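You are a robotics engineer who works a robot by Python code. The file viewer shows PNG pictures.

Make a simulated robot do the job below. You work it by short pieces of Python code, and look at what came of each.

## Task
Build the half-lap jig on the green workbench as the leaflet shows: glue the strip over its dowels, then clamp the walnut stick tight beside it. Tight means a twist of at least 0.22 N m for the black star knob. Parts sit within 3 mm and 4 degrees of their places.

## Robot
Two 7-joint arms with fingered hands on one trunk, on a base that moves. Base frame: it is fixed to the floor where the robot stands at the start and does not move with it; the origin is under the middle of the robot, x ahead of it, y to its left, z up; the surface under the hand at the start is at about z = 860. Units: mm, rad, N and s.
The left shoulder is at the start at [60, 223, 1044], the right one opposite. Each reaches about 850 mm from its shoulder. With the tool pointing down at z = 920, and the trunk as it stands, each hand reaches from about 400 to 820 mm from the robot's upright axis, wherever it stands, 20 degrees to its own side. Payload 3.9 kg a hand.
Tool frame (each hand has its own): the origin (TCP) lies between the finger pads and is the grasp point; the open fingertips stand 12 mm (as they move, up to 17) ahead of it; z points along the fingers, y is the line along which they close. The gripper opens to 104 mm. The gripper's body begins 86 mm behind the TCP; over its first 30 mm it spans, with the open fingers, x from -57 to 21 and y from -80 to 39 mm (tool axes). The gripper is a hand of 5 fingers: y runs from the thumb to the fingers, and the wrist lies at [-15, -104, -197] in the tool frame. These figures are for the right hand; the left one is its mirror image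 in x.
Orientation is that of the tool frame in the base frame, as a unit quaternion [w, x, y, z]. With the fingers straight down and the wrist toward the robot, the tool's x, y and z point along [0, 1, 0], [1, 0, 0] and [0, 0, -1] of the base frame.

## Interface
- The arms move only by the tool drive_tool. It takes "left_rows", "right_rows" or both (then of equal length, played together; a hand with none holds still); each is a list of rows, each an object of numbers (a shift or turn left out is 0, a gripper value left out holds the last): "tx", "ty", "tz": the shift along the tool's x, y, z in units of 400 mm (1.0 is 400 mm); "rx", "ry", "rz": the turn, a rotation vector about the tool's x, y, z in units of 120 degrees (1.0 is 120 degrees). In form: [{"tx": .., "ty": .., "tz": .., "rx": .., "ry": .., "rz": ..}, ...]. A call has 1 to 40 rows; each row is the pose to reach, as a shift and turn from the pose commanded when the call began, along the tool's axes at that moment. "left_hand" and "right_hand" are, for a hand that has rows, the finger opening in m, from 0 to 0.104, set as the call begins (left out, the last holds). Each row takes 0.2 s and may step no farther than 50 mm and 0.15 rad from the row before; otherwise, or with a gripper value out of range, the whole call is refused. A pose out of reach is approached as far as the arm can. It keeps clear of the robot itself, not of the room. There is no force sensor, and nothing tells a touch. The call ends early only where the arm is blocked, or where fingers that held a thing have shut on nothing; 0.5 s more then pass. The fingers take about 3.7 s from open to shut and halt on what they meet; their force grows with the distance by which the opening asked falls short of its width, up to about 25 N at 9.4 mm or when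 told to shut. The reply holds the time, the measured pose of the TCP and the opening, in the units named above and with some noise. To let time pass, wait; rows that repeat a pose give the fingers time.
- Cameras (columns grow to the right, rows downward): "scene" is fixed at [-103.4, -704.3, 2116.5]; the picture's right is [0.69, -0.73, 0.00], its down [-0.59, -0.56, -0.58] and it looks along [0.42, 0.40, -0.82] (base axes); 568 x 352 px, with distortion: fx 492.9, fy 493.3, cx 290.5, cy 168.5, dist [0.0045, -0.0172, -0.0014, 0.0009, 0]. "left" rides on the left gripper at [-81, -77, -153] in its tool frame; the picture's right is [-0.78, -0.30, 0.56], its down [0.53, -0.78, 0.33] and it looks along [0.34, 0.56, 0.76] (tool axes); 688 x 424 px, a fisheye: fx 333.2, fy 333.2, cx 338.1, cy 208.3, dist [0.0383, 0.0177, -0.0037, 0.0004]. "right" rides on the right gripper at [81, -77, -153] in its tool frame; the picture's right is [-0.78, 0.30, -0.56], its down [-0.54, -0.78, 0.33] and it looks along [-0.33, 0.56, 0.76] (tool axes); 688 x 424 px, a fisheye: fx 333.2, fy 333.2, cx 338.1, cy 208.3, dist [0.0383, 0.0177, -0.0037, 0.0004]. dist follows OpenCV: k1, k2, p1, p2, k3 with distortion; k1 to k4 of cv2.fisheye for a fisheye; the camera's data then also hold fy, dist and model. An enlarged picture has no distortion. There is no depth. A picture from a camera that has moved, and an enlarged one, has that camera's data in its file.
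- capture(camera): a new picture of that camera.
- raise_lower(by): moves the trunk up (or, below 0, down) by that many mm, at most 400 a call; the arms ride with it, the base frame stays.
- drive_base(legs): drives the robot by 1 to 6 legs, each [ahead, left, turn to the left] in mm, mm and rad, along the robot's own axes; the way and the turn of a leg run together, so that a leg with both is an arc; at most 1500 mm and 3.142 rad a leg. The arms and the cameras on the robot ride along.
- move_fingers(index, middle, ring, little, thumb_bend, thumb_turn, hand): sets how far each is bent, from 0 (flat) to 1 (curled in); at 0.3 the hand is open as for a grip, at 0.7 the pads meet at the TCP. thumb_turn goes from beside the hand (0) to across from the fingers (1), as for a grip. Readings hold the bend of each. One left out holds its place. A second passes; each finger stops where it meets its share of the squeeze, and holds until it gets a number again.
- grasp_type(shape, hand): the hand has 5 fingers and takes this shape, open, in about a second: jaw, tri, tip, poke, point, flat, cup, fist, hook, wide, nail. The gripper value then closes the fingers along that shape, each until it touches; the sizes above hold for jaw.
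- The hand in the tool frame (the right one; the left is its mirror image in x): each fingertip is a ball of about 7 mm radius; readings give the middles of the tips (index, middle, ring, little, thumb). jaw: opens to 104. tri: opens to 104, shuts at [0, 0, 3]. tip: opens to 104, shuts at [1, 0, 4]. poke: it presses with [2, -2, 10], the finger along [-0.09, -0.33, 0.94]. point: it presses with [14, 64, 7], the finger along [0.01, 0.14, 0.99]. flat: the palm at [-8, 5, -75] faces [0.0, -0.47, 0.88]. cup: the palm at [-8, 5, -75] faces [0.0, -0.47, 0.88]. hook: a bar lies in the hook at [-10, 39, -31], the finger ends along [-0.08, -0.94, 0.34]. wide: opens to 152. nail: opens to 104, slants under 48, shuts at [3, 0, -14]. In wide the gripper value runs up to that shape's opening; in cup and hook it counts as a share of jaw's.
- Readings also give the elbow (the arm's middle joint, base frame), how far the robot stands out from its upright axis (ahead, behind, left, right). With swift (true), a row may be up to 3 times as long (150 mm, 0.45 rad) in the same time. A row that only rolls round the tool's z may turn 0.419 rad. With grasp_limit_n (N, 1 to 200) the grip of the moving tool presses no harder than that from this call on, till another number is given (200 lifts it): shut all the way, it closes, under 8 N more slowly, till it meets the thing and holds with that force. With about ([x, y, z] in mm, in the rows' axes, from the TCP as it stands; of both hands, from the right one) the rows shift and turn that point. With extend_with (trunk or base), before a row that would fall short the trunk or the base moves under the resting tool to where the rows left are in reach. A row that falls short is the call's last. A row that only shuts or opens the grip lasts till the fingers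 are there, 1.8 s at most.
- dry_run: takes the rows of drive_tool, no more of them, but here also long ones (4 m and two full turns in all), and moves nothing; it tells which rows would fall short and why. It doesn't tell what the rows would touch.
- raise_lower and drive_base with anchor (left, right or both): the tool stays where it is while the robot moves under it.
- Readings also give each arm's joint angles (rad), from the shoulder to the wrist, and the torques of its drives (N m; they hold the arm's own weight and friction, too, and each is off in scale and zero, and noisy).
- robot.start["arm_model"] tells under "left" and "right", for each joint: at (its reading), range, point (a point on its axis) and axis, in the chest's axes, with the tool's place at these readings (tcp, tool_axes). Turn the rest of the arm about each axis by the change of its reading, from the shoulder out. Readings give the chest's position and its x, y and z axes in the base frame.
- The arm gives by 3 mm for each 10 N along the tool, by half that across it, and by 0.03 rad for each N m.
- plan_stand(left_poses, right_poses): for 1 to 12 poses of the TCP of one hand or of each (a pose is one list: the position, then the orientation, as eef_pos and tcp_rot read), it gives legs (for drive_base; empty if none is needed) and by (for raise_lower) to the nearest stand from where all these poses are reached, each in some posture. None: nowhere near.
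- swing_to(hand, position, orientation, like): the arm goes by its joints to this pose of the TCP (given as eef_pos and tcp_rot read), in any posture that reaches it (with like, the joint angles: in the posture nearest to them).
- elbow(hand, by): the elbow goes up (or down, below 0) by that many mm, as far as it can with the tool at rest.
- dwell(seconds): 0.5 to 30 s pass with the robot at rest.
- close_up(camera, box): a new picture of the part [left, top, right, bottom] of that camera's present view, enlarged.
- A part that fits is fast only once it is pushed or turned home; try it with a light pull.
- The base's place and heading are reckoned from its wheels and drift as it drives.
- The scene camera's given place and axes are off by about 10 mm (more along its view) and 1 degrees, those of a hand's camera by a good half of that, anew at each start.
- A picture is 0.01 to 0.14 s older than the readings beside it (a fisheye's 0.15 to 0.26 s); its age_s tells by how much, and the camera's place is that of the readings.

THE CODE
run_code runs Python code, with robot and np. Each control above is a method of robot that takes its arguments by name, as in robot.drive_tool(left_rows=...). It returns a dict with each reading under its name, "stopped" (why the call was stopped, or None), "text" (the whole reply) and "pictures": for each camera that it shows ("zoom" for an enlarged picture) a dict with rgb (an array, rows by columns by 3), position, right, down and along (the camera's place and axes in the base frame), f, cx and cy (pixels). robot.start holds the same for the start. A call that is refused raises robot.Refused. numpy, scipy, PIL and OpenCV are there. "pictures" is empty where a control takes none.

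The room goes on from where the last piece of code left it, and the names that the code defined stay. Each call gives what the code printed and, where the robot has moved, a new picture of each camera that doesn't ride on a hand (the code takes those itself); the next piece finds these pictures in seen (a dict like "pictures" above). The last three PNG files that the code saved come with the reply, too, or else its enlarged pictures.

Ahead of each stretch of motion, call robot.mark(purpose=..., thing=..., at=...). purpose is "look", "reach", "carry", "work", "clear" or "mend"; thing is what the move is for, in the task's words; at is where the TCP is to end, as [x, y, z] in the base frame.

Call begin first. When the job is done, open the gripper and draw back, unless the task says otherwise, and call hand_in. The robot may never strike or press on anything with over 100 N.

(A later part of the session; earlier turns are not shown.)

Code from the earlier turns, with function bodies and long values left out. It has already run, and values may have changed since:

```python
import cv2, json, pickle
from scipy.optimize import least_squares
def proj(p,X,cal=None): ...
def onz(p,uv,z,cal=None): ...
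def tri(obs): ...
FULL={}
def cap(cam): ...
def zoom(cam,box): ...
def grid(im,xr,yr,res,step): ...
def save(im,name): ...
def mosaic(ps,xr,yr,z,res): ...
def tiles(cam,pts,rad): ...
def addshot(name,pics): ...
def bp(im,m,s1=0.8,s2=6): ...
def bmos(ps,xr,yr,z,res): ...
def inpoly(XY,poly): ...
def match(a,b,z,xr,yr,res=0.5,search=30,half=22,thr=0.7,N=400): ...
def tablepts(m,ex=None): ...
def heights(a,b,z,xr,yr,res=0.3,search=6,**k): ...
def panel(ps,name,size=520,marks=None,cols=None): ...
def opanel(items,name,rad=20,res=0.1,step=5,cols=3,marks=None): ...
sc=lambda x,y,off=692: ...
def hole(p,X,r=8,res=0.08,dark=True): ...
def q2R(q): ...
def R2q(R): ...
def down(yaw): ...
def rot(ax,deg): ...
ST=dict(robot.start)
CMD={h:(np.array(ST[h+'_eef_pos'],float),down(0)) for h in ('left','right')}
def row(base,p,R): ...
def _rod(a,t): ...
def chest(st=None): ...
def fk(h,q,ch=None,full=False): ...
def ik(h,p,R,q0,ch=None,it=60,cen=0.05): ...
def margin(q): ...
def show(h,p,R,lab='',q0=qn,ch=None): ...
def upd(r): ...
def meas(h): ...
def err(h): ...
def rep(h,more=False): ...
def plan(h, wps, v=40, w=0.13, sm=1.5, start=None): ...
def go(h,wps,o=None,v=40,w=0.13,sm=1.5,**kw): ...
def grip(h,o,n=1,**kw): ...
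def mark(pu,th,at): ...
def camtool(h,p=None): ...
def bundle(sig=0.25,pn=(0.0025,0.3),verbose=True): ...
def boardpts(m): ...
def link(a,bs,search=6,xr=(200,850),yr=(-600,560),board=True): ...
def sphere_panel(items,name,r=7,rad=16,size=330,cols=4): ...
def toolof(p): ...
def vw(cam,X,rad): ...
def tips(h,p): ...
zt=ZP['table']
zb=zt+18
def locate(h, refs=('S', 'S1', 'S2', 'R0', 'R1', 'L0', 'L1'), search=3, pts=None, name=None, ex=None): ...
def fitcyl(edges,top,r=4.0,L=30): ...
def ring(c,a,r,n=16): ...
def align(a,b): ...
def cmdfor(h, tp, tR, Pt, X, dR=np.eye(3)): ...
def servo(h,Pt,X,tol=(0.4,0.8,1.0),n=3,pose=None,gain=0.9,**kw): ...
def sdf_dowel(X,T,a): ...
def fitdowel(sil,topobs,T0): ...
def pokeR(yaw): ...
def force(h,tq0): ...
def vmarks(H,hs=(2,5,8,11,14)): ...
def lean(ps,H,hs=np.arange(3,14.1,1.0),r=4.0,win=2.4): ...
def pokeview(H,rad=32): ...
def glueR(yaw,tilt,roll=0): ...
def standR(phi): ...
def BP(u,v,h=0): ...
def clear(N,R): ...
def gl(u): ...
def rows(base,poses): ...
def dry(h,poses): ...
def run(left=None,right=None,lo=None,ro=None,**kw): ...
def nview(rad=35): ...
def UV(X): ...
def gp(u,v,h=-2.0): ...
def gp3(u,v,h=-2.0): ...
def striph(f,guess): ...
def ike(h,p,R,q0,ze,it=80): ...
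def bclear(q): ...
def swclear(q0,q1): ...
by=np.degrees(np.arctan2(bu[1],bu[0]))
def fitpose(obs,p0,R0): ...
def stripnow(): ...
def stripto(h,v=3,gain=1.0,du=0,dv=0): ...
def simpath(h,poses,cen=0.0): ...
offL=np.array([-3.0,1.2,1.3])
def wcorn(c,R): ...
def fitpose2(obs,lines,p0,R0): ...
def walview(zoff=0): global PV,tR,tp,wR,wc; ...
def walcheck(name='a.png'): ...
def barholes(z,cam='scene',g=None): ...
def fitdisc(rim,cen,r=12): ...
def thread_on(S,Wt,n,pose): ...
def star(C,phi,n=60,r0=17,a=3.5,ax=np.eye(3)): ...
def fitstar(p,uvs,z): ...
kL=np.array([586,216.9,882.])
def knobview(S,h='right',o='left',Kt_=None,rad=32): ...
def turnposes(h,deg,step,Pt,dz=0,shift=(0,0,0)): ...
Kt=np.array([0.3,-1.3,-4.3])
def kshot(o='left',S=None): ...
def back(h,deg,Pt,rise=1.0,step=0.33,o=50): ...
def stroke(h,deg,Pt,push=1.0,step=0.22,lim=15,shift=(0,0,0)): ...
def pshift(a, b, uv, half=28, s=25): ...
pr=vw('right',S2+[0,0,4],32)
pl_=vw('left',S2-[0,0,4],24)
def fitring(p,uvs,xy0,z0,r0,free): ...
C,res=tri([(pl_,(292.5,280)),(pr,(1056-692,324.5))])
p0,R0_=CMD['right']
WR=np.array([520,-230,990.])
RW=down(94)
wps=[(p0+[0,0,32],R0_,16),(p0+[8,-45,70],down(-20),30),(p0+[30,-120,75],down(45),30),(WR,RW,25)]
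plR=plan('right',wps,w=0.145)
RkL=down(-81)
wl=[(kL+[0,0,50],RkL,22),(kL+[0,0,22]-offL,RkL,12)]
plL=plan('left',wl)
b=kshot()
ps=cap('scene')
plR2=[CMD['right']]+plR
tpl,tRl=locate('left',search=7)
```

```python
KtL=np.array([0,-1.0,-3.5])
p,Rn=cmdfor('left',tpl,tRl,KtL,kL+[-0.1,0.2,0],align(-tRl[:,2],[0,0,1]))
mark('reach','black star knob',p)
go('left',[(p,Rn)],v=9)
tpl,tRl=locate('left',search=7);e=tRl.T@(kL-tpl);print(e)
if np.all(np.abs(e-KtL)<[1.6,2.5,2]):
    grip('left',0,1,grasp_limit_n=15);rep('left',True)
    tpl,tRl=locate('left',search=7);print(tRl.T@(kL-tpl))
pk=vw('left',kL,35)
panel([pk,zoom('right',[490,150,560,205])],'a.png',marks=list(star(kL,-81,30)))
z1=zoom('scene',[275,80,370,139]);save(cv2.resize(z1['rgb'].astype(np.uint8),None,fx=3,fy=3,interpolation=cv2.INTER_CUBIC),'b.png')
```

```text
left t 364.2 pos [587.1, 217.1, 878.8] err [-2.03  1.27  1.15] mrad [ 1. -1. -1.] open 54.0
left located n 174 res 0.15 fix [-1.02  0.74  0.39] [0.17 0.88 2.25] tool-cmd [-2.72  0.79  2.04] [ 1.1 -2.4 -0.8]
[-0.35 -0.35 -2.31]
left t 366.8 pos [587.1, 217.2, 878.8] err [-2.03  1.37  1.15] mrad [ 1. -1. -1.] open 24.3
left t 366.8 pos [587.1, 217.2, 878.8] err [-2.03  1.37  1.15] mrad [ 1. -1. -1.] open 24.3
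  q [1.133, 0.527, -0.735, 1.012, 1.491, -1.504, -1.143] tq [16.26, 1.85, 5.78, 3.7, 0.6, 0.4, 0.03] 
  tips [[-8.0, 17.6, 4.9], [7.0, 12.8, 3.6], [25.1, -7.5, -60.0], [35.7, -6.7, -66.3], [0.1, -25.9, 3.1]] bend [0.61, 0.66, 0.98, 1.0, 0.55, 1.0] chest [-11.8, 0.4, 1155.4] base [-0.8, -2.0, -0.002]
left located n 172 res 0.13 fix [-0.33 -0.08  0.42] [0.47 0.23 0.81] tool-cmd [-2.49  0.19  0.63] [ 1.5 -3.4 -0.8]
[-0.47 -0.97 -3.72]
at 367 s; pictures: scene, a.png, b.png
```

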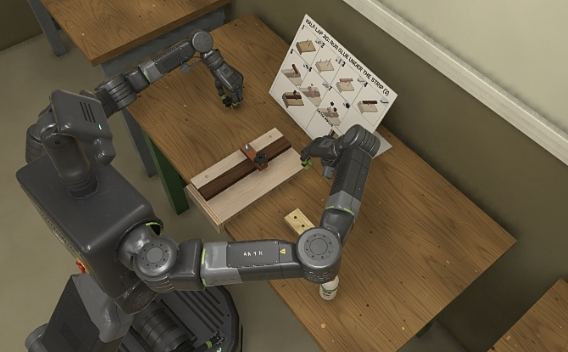

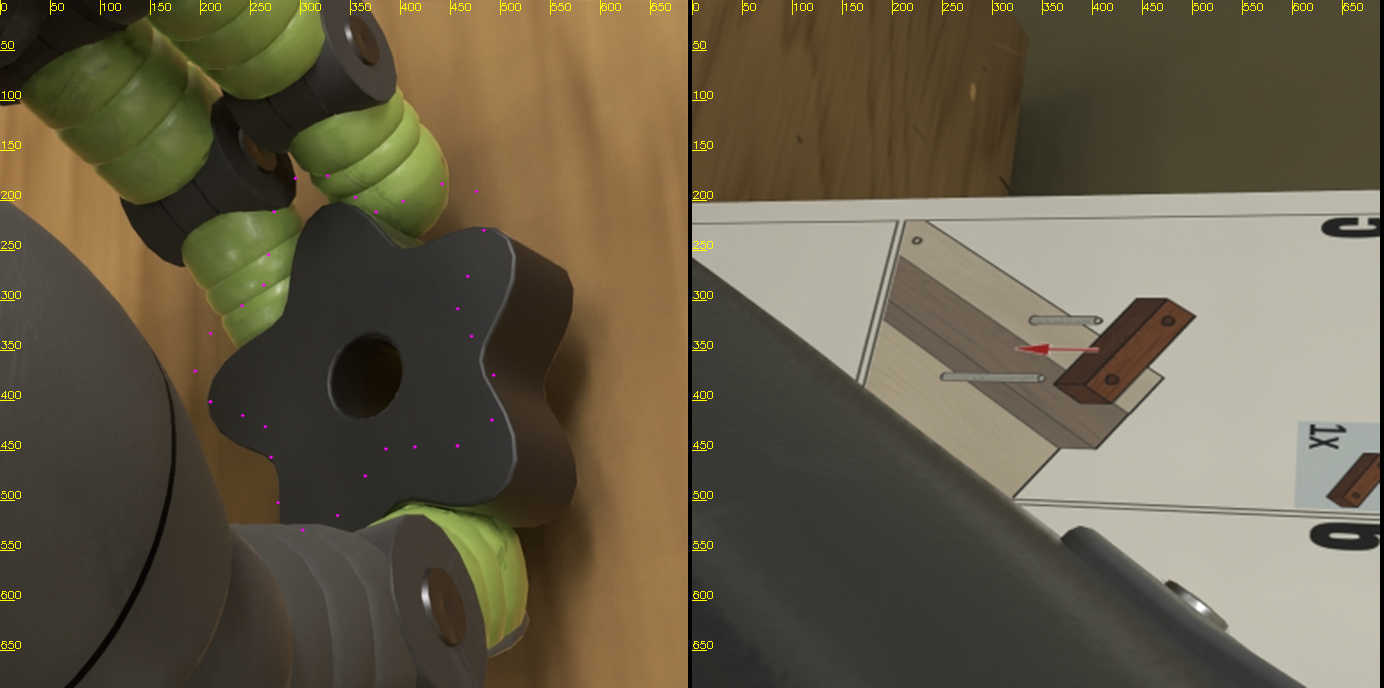

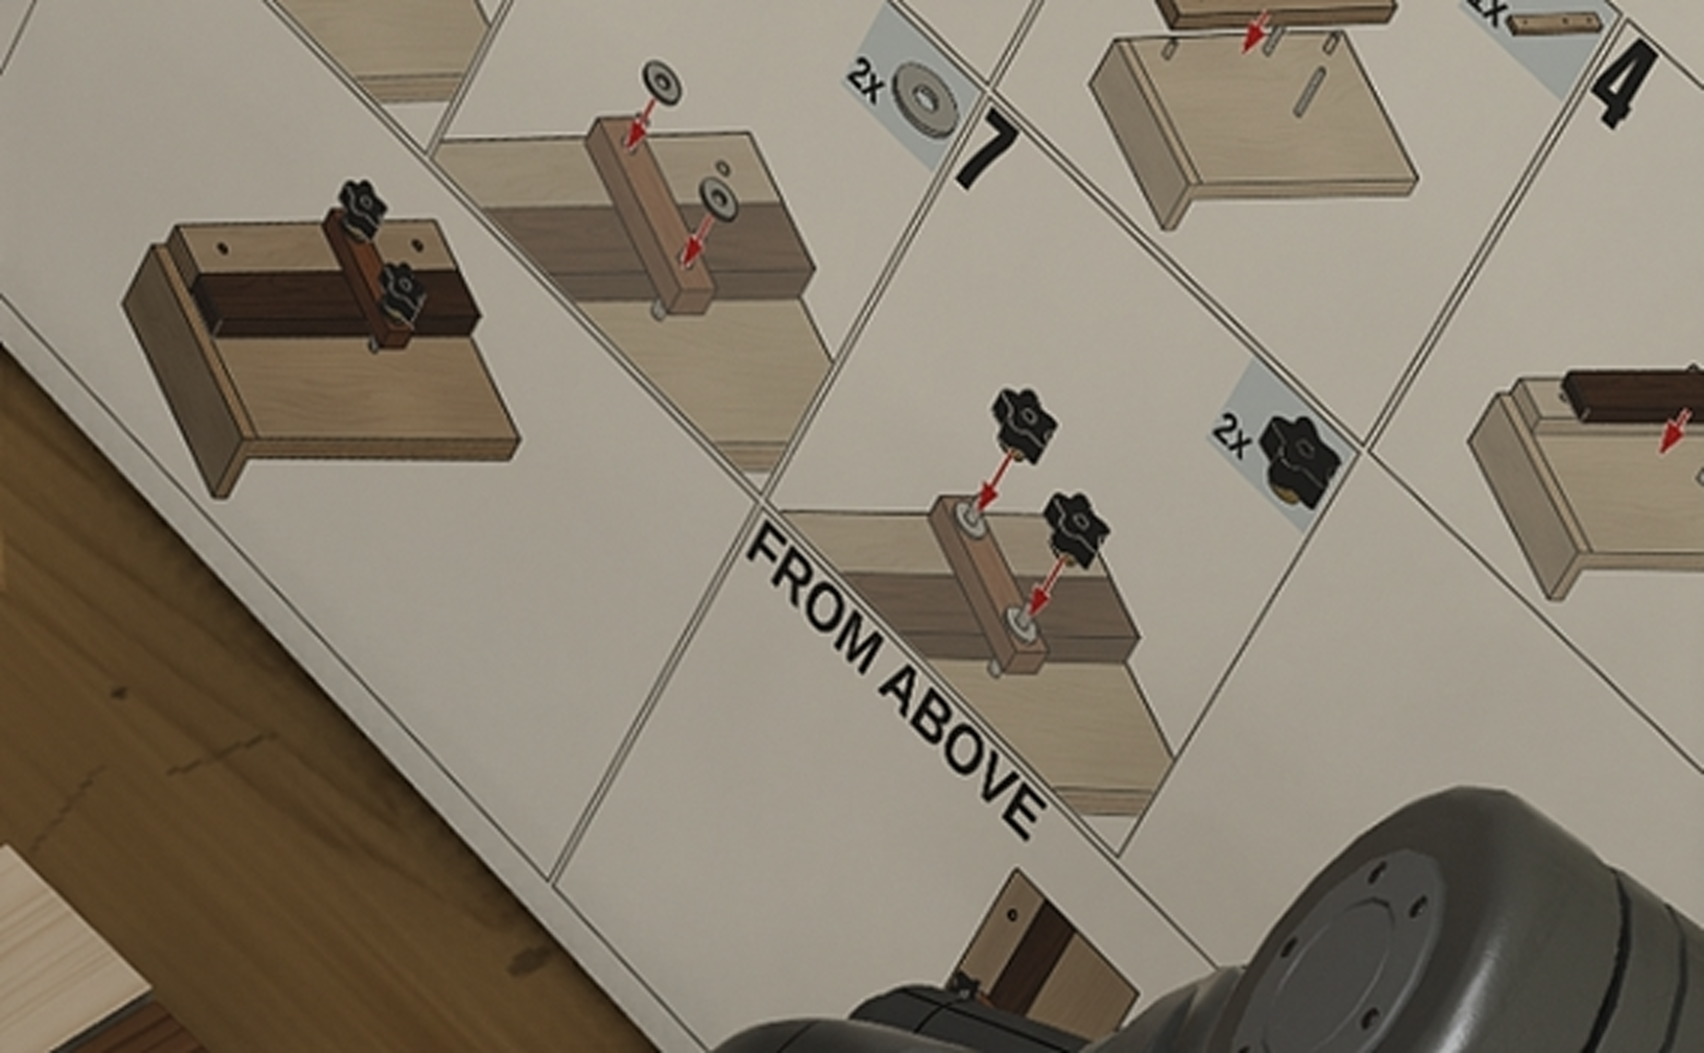

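```python
C=onz(pk,np.array([365.5,375.5]),882);KtL=tRl.T@(C-tpl);print(KtL);HbL=KtL+[0,0,22]
S1=BP(149.9,0.3,52)
R66=down(66)
tgt=S1+[0,0,14]-R66@HbL-np.array([-1.5,0.5,0.5])
p0,R0_=CMD['left']
wps=[(p0+[0,0,28],R0_,16),(p0+[-25,-35,95],down(-55),32),(tgt+[25,60,35],down(30),32),(tgt+[0,0,20],R66,22),(tgt,R66,10)]
pl=plan('left',wps,w=0.145);print(len(pl));simpath('left',pl);dry('left',wps)
q=np.array(ST['left_joint angles'])
for P_,R_ in pl: q,e=ik('left',P_,R_,q,it=12,cen=0.01)
print(q,fk('left',q,full=True)[2].round())
for y in range(66,-160,-12):
    q,e=ik('left',BP(150,0,58),down(y),q,it=12,cen=0.01)
    if y%36==30: print(y,q,np.round(e,1),'m %.2f'%margin(q),fk('left',q,full=True)[2][[3,5]].round().tolist())
```

```text
[-0.97 -6.24 -3.73]
23
elbow z 1032.0 end [ 353.  224. 1190.] m 0.01 
[ 1.85  0.04 -1.83  1.48  1.45 -1.88  2.52] [[  27.  155. 1154.]
 [  27.  225. 1153.]
 [ 123.  228. 1175.]
 [ 348.  218. 1220.]
 [ 385.  128. 1204.]
 [ 422.  -70. 1159.]
 [ 436.  -39. 1115.]]
66 [ 1.82  0.01 -1.88  1.47  1.45 -1.84  2.55] 0.0 m 0.17 [[349.0, 209.0, 1212.0], [419.0, -75.0, 1133.0]]
30 [ 1.89  0.16 -1.92  1.77  1.21 -1.56  2.15] 0.0 m 0.45 [[344.0, 259.0, 1232.0], [378.0, -25.0, 1133.0]]
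-6 [ 1.86  0.37 -1.9   1.93  1.02 -1.23  1.61] 0.0 m 0.59 [[332.0, 327.0, 1220.0], [373.0, 40.0, 1133.0]]
-42 [ 1.81  0.54 -1.85  1.88  1.2  -0.84  0.81] 0.0 m 0.63 [[315.0, 375.0, 1200.0], [408.0, 95.0, 1133.0]]
-78 [ 1.67  0.55 -1.69  1.66  1.8  -0.85 -0.34] 0.0 m 0.85 [[316.0, 379.0, 1163.0], [468.0, 119.0, 1133.0]]
-114 [ 1.54  0.4  -1.49  1.34  2.06 -1.29 -1.13] 0.0 m 0.71 [[335.0, 334.0, 1127.0], [532.0, 103.0, 1133.0]]
-150 [ 1.53  0.17 -1.45  0.99  2.07 -1.74 -1.74] 0.0 m 0.27 [[352.0, 260.0, 1126.0], [573.0, 53.0, 1133.0]]
at 367 s; pictures: scene
```

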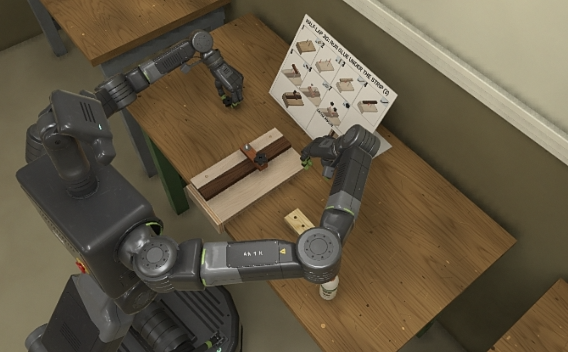

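```python
R56=down(56)
tgt=S1+[0,0,14]-R56@HbL-np.array([-1.5,0.5,0.5])
wps=[(p0+[0,0,28],R0_,16),(p0+[-30,-45,95],down(-58),32),(tgt+[18,50,30],down(20),32),(tgt+[0,0,18],R56,22),(tgt,R56,10)]
pl=plan('left',wps,w=0.145);dry('left',wps)
mark('carry','black star knob',tgt)
r=run(left=pl);rep('left',True);print(r['stopped'])
tpl,tRl=locate('left',search=7);locate('right',refs=('S','S1','S2','S3','R0','R1'),search=7)
Xc=tpl+tRl@KtL
pa,pb=vw('left',Xc-[0,0,18],38),vw('right',Xc-[0,0,22],28)
mk=list(star(Xc,49,30))+list(ring(S1,[0,0,1],4,12))+list(ring(S1-[0,0,16],[0,0,1],12,16))
panel([pa,pb],'a.png',marks=mk);print(UV(Xc))
```

```text
left t 371.7 pos [478.9, 21.8, 962.4] err [-0.78  2.5   0.57] mrad [6. 5. 1.] open 22.0
  q [1.747, 0.115, -1.688, 1.585, 1.255, -1.955, 2.37] tq [14.35, -0.86, 6.84, -0.96, -0.62, -0.39, -0.01] 
  tips [[-8.6, 18.7, 4.4], [9.3, 12.4, 4.7], [25.3, -5.5, -66.0], [37.3, -6.5, -69.2], [0.2, -24.8, 3.8]] bend [0.61, 0.66, 1.0, 1.0, 0.56, 1.0] chest [-11.5, -1.8, 1155.3] base [-0.8, -2.0, -0.002]
None
left located n 176 res 0.08 fix [-0.63 -2.08  1.37] [0.97 2.05 0.25] tool-cmd [0.02 3.15 0.34] [5.6 3.2 1.2]
right located n 123 res 0.07 fix [-1.96 -0.98 -0.03] [1.7  0.75 0.89] tool-cmd [ 0.05 -2.16  0.23] [ 4.3 -2.4  3.7]
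[151.09   3.11  87.81]
at 372 s; pictures: scene, a.png
```

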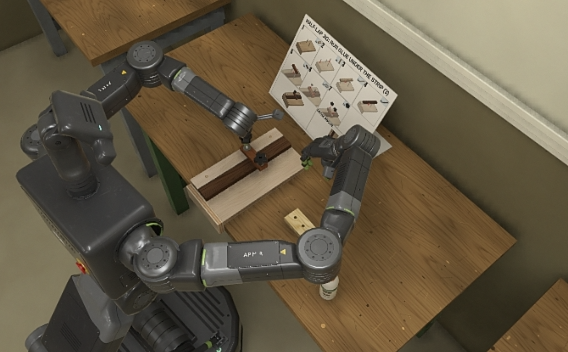

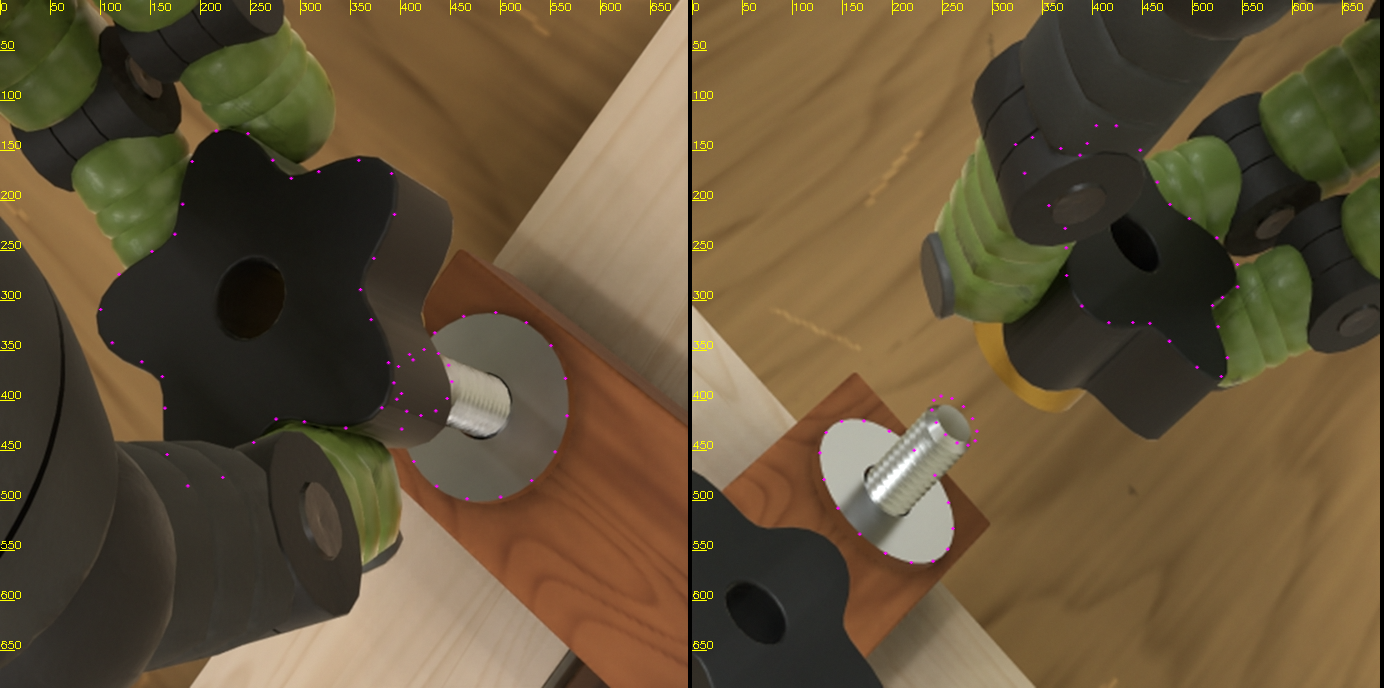

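```python
C,res=tri([(pa,(251,297.5)),(pb,(1135-692,245))]);KtL=tRl.T@(C-tpl);print(KtL,res);HbL=KtL+[0,0,22]
S1=BP(149.9,0.0,52)
p,Rn=cmdfor('left',tpl,tRl,HbL,S1+[0,0,2],align(-tRl[:,2],[0,0,1]))
mark('carry','black star knob',p-[0,0,14])
go('left',[(p,Rn)],v=5,sm=1)
tpl,tRl=locate('left',search=7)
tpl,tRl,ok=servo('left',HbL,S1+[0,0,1.8],tol=(0.9,0.9,1.6),pose=(tpl,tRl),gain=0.8)
if ok:
    p0,R0_=CMD['left'];tq0=np.array(ST['left_joint torques']);d=UV(tpl+tRl@KtL)[2]-60.5
    run(left=[(p0-[0,0,d*k],R0_) for k in (0.13,0.26,0.42,0.6,0.76,0.9,1)]);rep('left');print('F',force('left',tq0))
tpl,tRl,pa,pb=knobview(S1,'left','right',KtL)
```

```text
[-0.93 -6.07 -3.39] [0.08, 0.08]
left t 373.4 pos [476.8, 17.5, 951.7] err [-1.25  1.31  1.36] mrad [6. 3. 1.] open 22.0
left located n 167 res 0.09 fix [-2.46 -0.21 -0.08] [ 1.14  0.23 -0.6 ] tool-cmd [0.18 2.13 1.59] [5.5 2.1 0.6]
servo err [0.72 0.75 1.45]
left t 375.3 pos [477.8, 19.4, 936.5] err [-0.25  3.21  2.91] mrad [5. 1. 1.] open 23.5
F [-2.11 -0.53 -3.29]
left located n 163 res 0.10 fix [-1.87 -0.87  1.96] [0.9  0.74 0.22] tool-cmd [0.13 3.09 3.33] [ 6.1 -0.3  1.2]
right located n 130 res 0.06 fix [-1.25 -0.78 -0.21] [1.8  0.5  0.75] tool-cmd [ 0.1  -2.53  0.2 ] [ 5.1 -2.4  3.2]
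knob top by hand [150.    -0.05  62.23] yaw 56.068623458787215
at 375 s; pictures: scene, a.png
```

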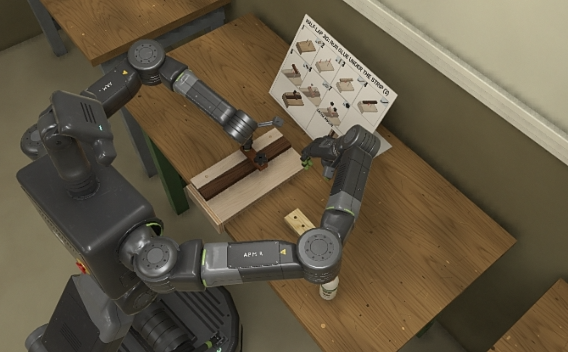

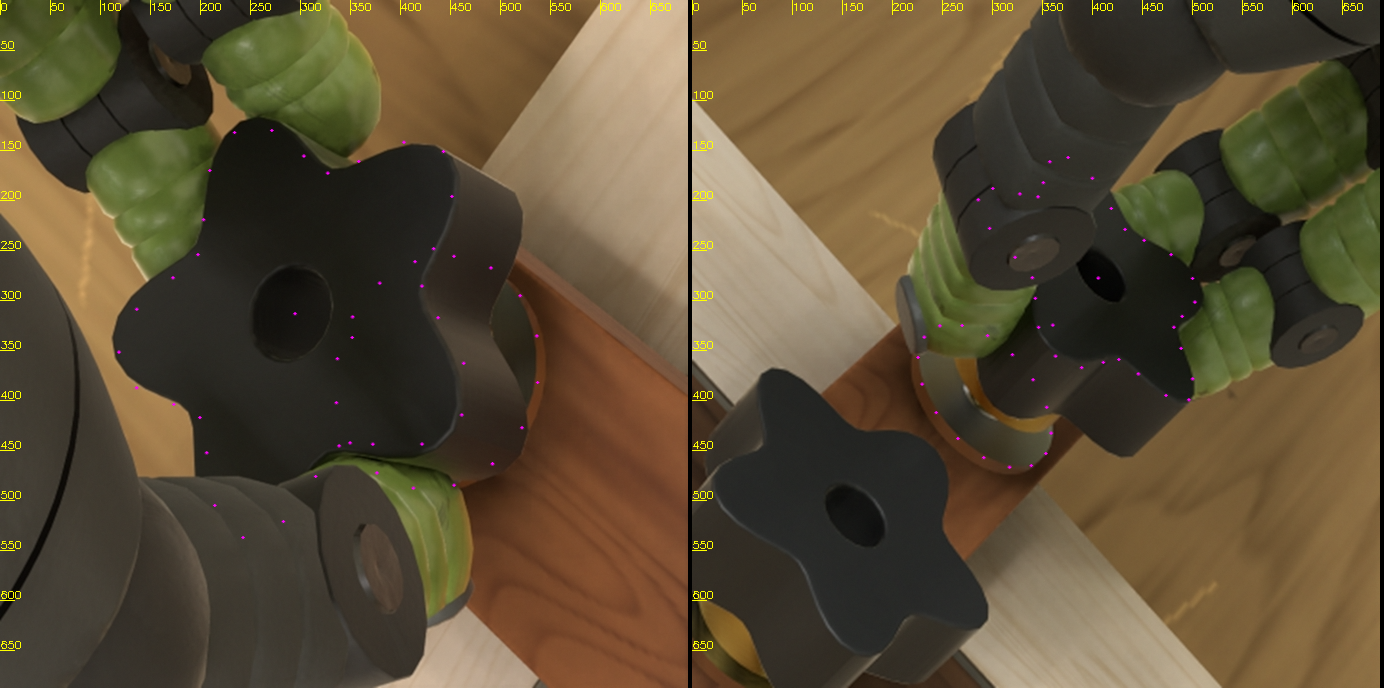

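```python
Pe=KtL+[-0.8,0.8,0]
pl=turnposes('left',216,0.22,Pe,dz=-0.9,shift=(0,0,-0.7))
mark('work','black star knob',pl[-1][0])
r=run(left=pl);rep('left',True);print(r['stopped'])
tpl,tRl,pa,pb=knobview(S1,'left','right',KtL)
```

```text
left t 379.6 pos [471.7, 10.0, 936.1] err [-0.48  2.58  4.08] mrad [3. 3. 5.] open 23.5
  q [1.602, 0.124, -1.592, 0.953, 2.171, -1.77, -1.909] tq [14.7, -1.73, 5.46, 0.71, 0.62, 0.41, -0.16] 
  tips [[-9.8, 18.6, 2.3], [8.2, 10.7, 4.1], [25.3, -5.5, -66.0], [37.3, -6.5, -69.2], [0.2, -24.8, 3.8]] bend [0.62, 0.67, 1.0, 1.0, 0.56, 1.0] chest [-11.2, -1.5, 1155.2] base [-0.8, -2.0, -0.002]
None
left located n 150 res 0.12 fix [-2.27 -3.43  9.86] [-1.56  2.09  0.41] tool-cmd [-2.51  3.14  3.56] [-3.5 -0.3 11.7]
right located n 135 res 0.06 fix [-1.52 -0.74 -0.14] [1.86 0.57 0.64] tool-cmd [ 0.44 -2.17  0.18] [ 4.8 -2.2  3.3]
knob top by hand [149.48  -0.24  60.89] yaw -159.3318332015375
at 380 s; pictures: scene, a.png
```

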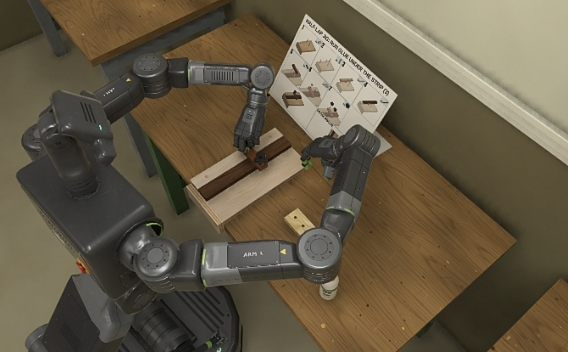

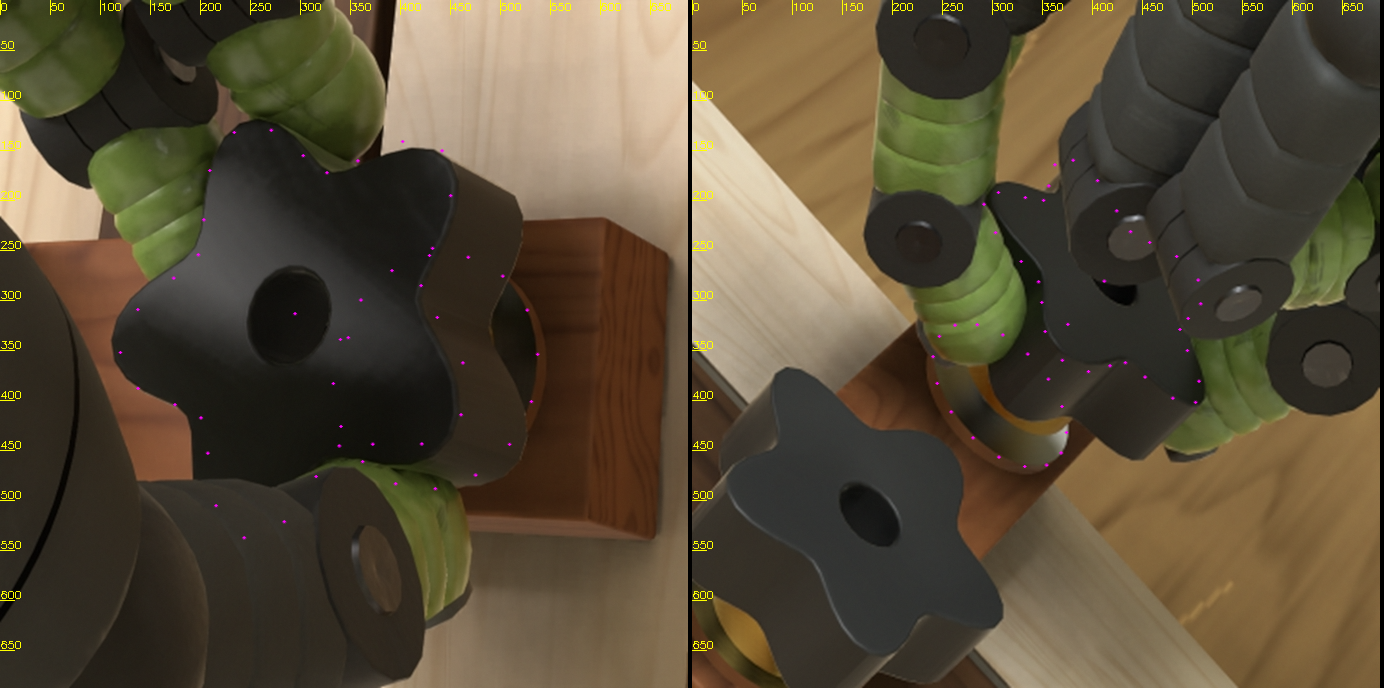

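```python
p0,R0_=CMD['left']
KtL=np.array([0,-1.5,-3.6]);Pe2=KtL+[-0.9,0.9,0]
p1=p0+R0_@(Pe-Pe2);p1[2]=p0[2]+2.6
CMD0=CMD['left'];CMD['left']=(p1,R0_);pl=[(p1,R0_),(p1,R0_)]+turnposes('left',-209,0.33,Pe2);CMD['left']=CMD0
pl=[CMD0]+pl[1:]
mark('work','black star knob',pl[-1][0])
r=run(left=pl,lo=49);rep('left',True)
tpl,tRl,pa,pb=knobview(S1,'left','right',KtL,rad=40)
aL=kshot('right',S1)
```

```text
left t 384.2 pos [474.2, 13.8, 935.0] err [-2.05  1.9   0.4 ] mrad [ 1. -4.  3.] open 48.8
  q [1.836, 0.101, -1.859, 1.649, 1.307, -1.758, 2.377] tq [14.09, 0.12, 6.89, -1.36, -0.47, -0.51, 0.05] 
  tips [[-9.2, 31.3, 3.7], [8.3, 32.0, 4.7], [25.6, -7.5, -55.3], [36.1, -7.8, -62.0], [0.1, -32.8, 3.2]] bend [0.51, 0.51, 0.95, 0.96, 0.51, 1.0] chest [-11.7, -1.5, 1152.5] base [-0.8, -2.0, -0.002]
no matches
right located n 150 res 0.07 fix [-1.64 -0.74 -0.29] [1.93 0.28 0.69] tool-cmd [ 0.51 -2.37  0.22] [ 4.5 -2.3  3.2]
knob top by hand [148.52  -1.58  61.42] yaw 49.19179464011114
right located n 144 res 0.08 fix [-1.45 -0.64 -0.3 ] [1.94 0.26 0.66] tool-cmd [ 0.52 -2.39  0.19] [ 4.7 -2.2  3.1]
at 384 s; pictures: scene, a.png
```

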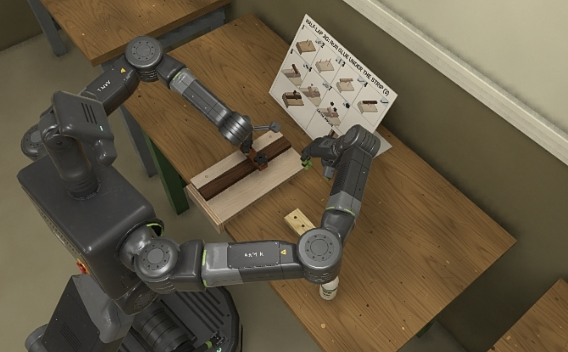

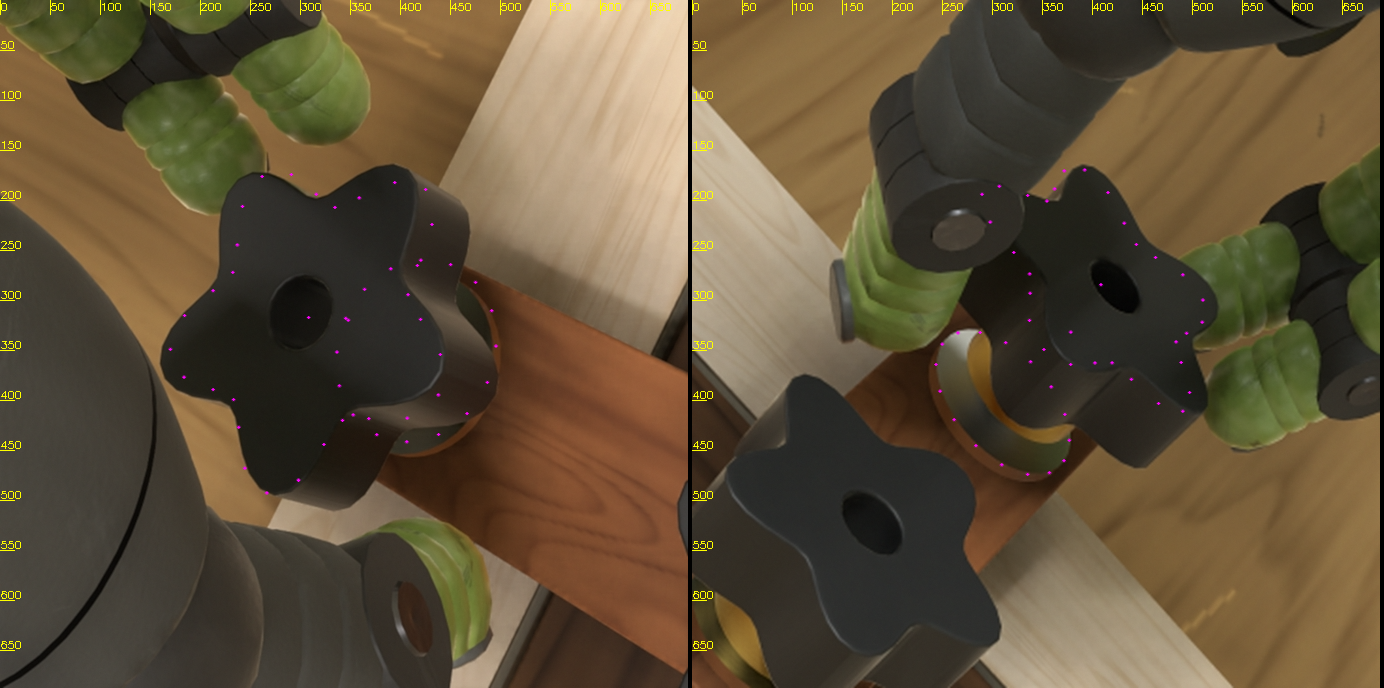

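```python
def stroke(h,deg,Pt,push=1.0,step=0.22,lim=15,shift=(0,0,0)):
    pl=[CMD[h]]+turnposes(h,deg,step,Pt,dz=-1.5*deg/360,shift=np.array(shift)+(0,0,-push))
    mark('work','black star knob',pl[-1][0])
    r=run(**{h:pl,h[0]+'o':0},grasp_limit_n=lim);rep(h,True);return r
for k in range(2):
    r=stroke('left',216,Pe2)
    if r['stopped'] or abs(err('left')[1][2])>0.015: print('resist');break
    r=back('left',216,Pe2,o=49)
    b=kshot('right',S1);d2,c2=pshift(aL,b,proj(aL,np.array([BP(150,-70,59)]))[0]);print(d2,c2)
    if r['stopped'] or np.abs(d2).max()>12: break
tpl,tRl,pa,pb=knobview(S1,'left','right',KtL,rad=34)
```

```text
left t 389.7 pos [474.8, 11.9, 932.8] err [-1.36  2.06  0.09] mrad [-8.  9. -0.] open 25.8
  q [1.613, 0.075, -1.627, 0.878, 2.173, -1.836, -2.054] tq [15.53, -2.87, 5.61, 0.95, 1.16, -0.17, -0.02] 
  tips [[-9.4, 21.2, 3.9], [8.8, 17.2, 2.2], [24.8, -3.9, -66.5], [36.3, -5.8, -70.9], [-0.9, -21.0, 2.7]] bend [0.6, 0.62, 1.0, 1.0, 0.6, 1.0] chest [-11.3, -1.3, 1154.9] base [-0.8, -2.0, -0.002]
left t 394.2 pos [474.5, 14.9, 934.3] err [-1.75  3.    0.6 ] mrad [5. 1. 1.] open 49.2
right located n 130 res 0.07 fix [-0.24  0.27  0.94] [1.46 0.02 0.9 ] tool-cmd [ 0.45 -2.31  0.32] [ 4.1 -3.2  3.1]
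[-1.21  0.37] 0.9861698
left t 399.9 pos [475.4, 12.0, 934.3] err [-0.76  2.16  2.49] mrad [-6.  7. -2.] open 26.6
  q [1.607, 0.075, -1.614, 0.88, 2.159, -1.84, -2.051] tq [15.46, -3.13, 5.5, 0.77, 1.24, -0.39, -0.05] 
  tips [[-9.2, 21.4, 4.4], [9.4, 18.5, 3.9], [25.4, -4.4, -65.8], [37.0, -5.3, -70.5], [-1.1, -21.4, 2.9]] bend [0.59, 0.62, 1.0, 1.0, 0.6, 1.0] chest [-11.9, -1.5, 1154.4] base [-0.8, -2.0, -0.002]
left t 404.6 pos [473.6, 14.4, 934.1] err [-2.65  2.5   1.3 ] mrad [ 1. -4.  3.] open 48.8
right located n 122 res 0.08 fix [-0.48  0.27  0.57] [1.4  0.52 0.88] tool-cmd [ 0.38 -1.76  0.42] [ 3.9 -3.4  3.3]
[-2.06 -0.81] 0.98969764
left located n 159 res 0.07 fix [-2.48 -1.51 -0.83] [ 2.    1.59 -0.58] tool-cmd [0.27 3.05 1.09] [ 1.3 -2.   1. ]
right located n 117 res 0.07 fix [-0.53  0.41  0.65] [1.42 0.53 0.87] tool-cmd [ 0.4  -1.75  0.41] [ 3.8 -3.2  3.3]
knob top by hand [149.96   0.05  59.43] yaw 49.05546905013265
at 405 s; pictures: scene, a.png
```

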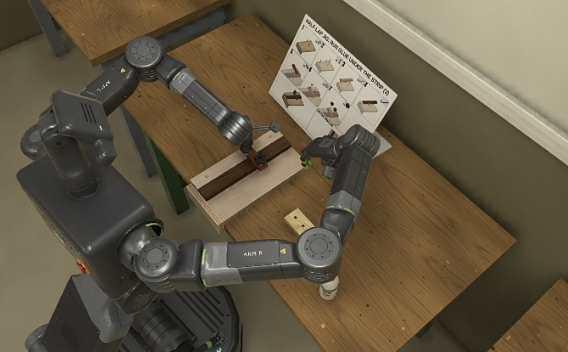

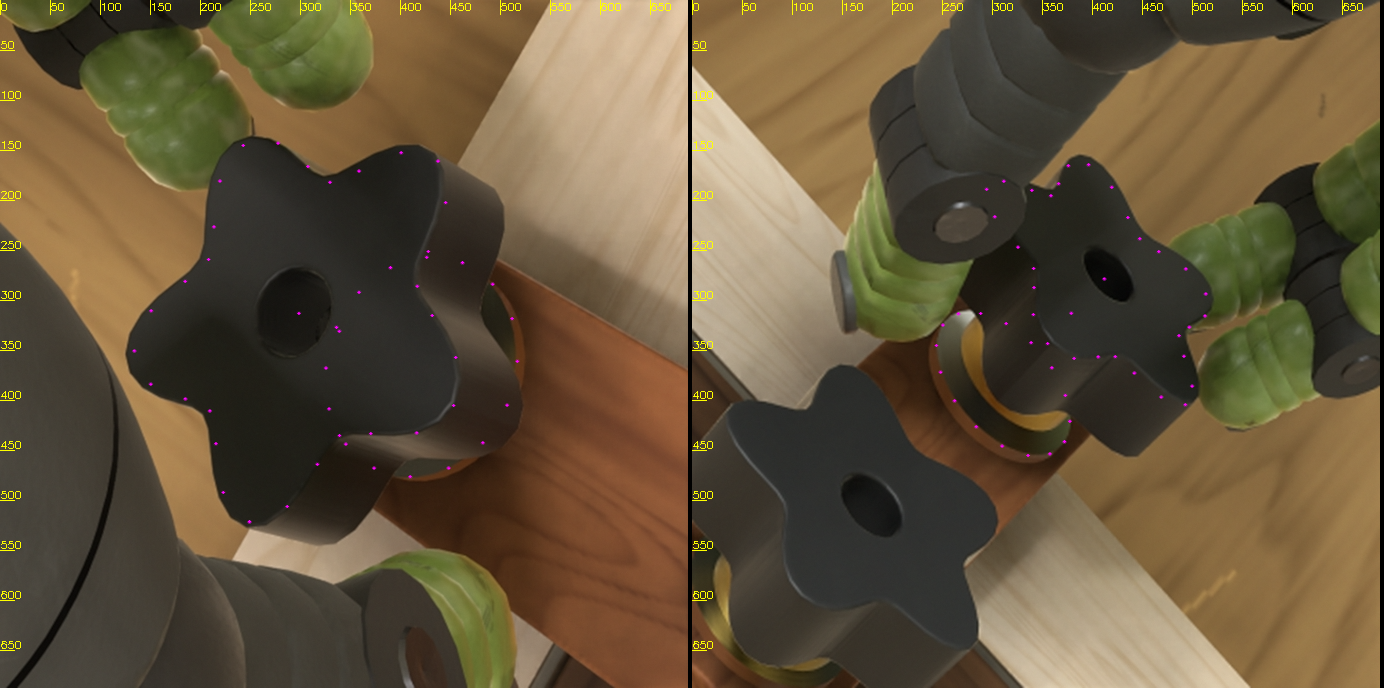

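```python
C,res=tri([(pa,(294.5,312)),(pb,(1108.5-692,275))]);print(UV(C),res)
r=stroke('left',216,Pe2,push=0.5)
if not(r['stopped'] or abs(err('left')[1][2])>0.015):
    r=back('left',216,Pe2,o=46,rise=1.0)
tpl,tRl,pa,pb=knobview(S1,'left','right',KtL,rad=30)
Rr=down(by+90);PW=BP(20,-21.5,14)
wps=[(BP(90,-150,105),down(88),32),(PW+[0,-15,55],Rr,28),(PW+[0,0,25],Rr,14),(PW,Rr,10)]
plR=plan('right',wps);print(len(plR));simpath('right',plR);simpath('right',plR,cen=0.02);dry('right',wps)
```

```text
[150.02  -0.33  60.56] [0.08, 0.08]
left t 410.0 pos [475.3, 12.1, 933.3] err [-0.86  2.26  1.89] mrad [-5.  6.  1.] open 24.2
  q [1.607, 0.08, -1.607, 0.888, 2.155, -1.841, -2.04] tq [16.88, -2.76, 6.38, 1.32, 1.3, -0.4, -0.03] 
  tips [[-8.5, 20.5, 4.2], [9.8, 17.7, 3.2], [24.8, -4.4, -66.3], [36.8, -5.4, -70.1], [-0.5, -20.9, 2.7]] bend [0.6, 0.62, 1.0, 1.0, 0.6, 1.0] chest [-10.9, -1.6, 1152.9] base [-0.8, -2.0, -0.002]
left t 414.1 pos [474.2, 15.1, 933.2] err [-2.05  3.2   0.8 ] mrad [-1. -3.  1.] open 45.5
left located n 151 res 0.12 fix [  1.03   0.68 -13.82] [ 1.29  0.39 -0.72] tool-cmd [-0.46  2.34  1.46] [ -0.3  -0.9 -14.3]
right located n 151 res 0.07 fix [-0.12  0.56  1.09] [ 1.07 -0.13  0.58] tool-cmd [ 0.16 -2.39 -0.28] [ 3.9 -2.3  3.4]
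knob top by hand [149.31  -0.73  59.4 ] yaw 48.18027957598754
17
elbow z 1175.0 end [ 311. -385. 1175.] m 0.42 {'hand': 215, 'wrist': 237, 'fore': 125, 'upper': 125, 'cam': 208, 'elbow': 110}
elbow z 1075.0 end [ 294. -395. 1075.] m 0.42 {'hand': 215, 'wrist': 237, 'fore': 47, 'upper': 40, 'cam': 208, 'elbow': 25}
at 414 s; pictures: scene, a.png
```

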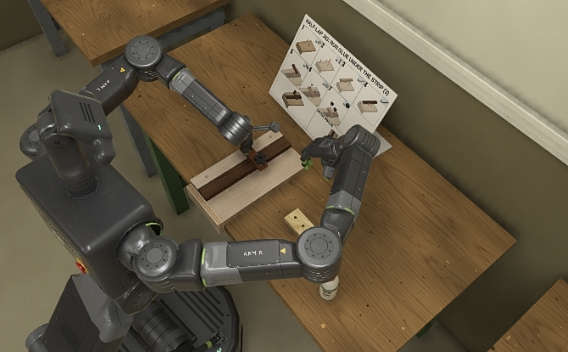

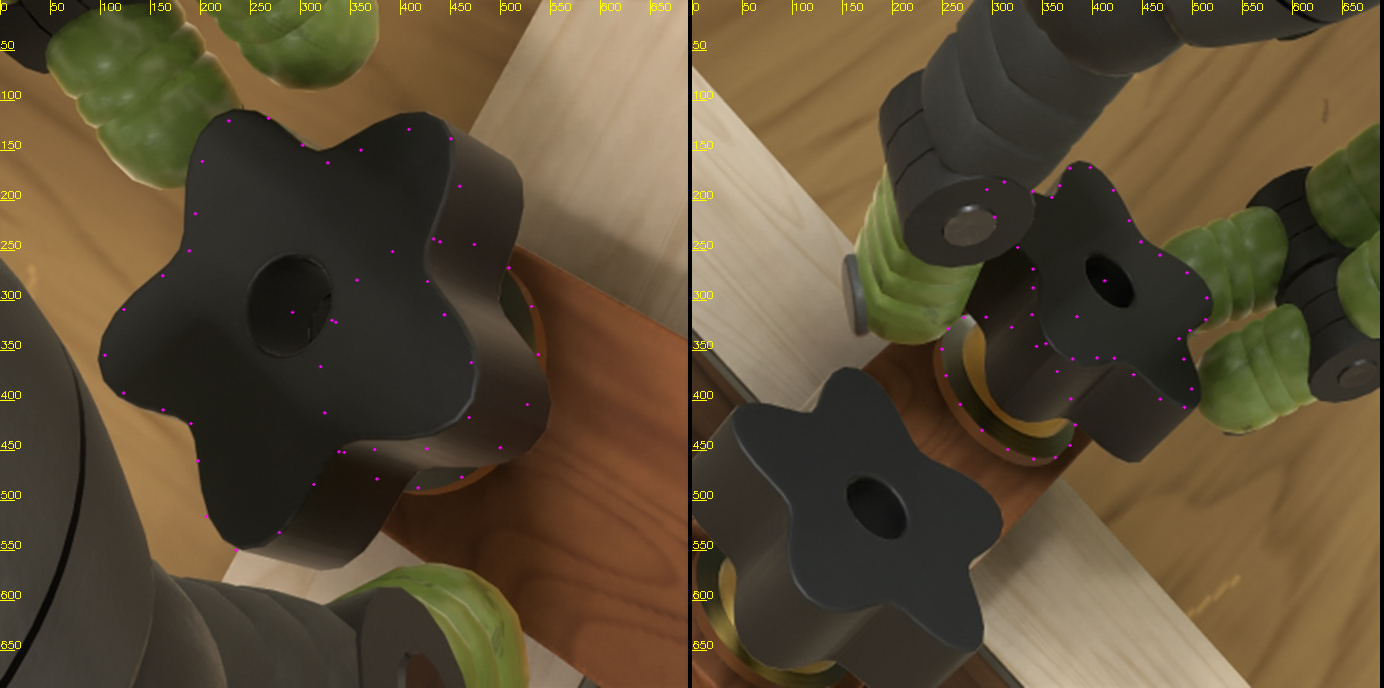

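```python
r=stroke('left',216,Pe2,push=0.5)
if not(r['stopped'] or abs(err('left')[1][2])>0.015):
    r=back('left',144,Pe2,o=46,rise=0.8)
tpl,tRl,pa,pb=knobview(S1,'left','right',KtL,rad=30)
pb=vw('right',BP(150,-35,42),50)
ps=vw('scene',BP(150,-35,42),45)
save(cv2.resize(pb['rgb'].astype(np.uint8),None,fx=2,fy=2,interpolation=cv2.INTER_CUBIC),'b.png')
```

```text
left t 419.4 pos [475.0, 12.0, 933.1] err [-1.16  2.16  2.09] mrad [-3.  8. -0.] open 24.1
  q [1.614, 0.075, -1.632, 0.88, 2.175, -1.834, -2.054] tq [17.47, -2.11, 6.31, -0.05, 0.9, 0.0, -0.12] 
  tips [[-9.1, 19.0, 3.8], [9.0, 17.2, 3.2], [25.1, -3.6, -66.2], [37.3, -6.2, -70.3], [-2.2, -21.1, 2.8]] bend [0.61, 0.61, 1.0, 1.0, 0.6, 1.0] chest [-11.0, -1.3, 1155.9] base [-0.8, -2.0, -0.002]
left t 422.6 pos [475.6, 13.2, 934.1] err [-1.84  1.75  2.29] mrad [-2.  0.  3.] open 46.6
left located n 84 res 3.59 fix [  3.82  -2.08 -14.9 ] [-2.7   0.25 -1.08] tool-cmd [-5.02  0.37  2.35] [  4.1  -0.9 -15.2]
right located n 119 res 0.07 fix [-0.23  0.72  0.99] [1.39 0.53 0.88] tool-cmd [ 0.32 -2.22  0.46] [ 4.6 -3.   3.2]
knob top by hand [145.7   -1.91  59.69] yaw -23.869962266132116
at 423 s; pictures: scene, a.png, b.png
```

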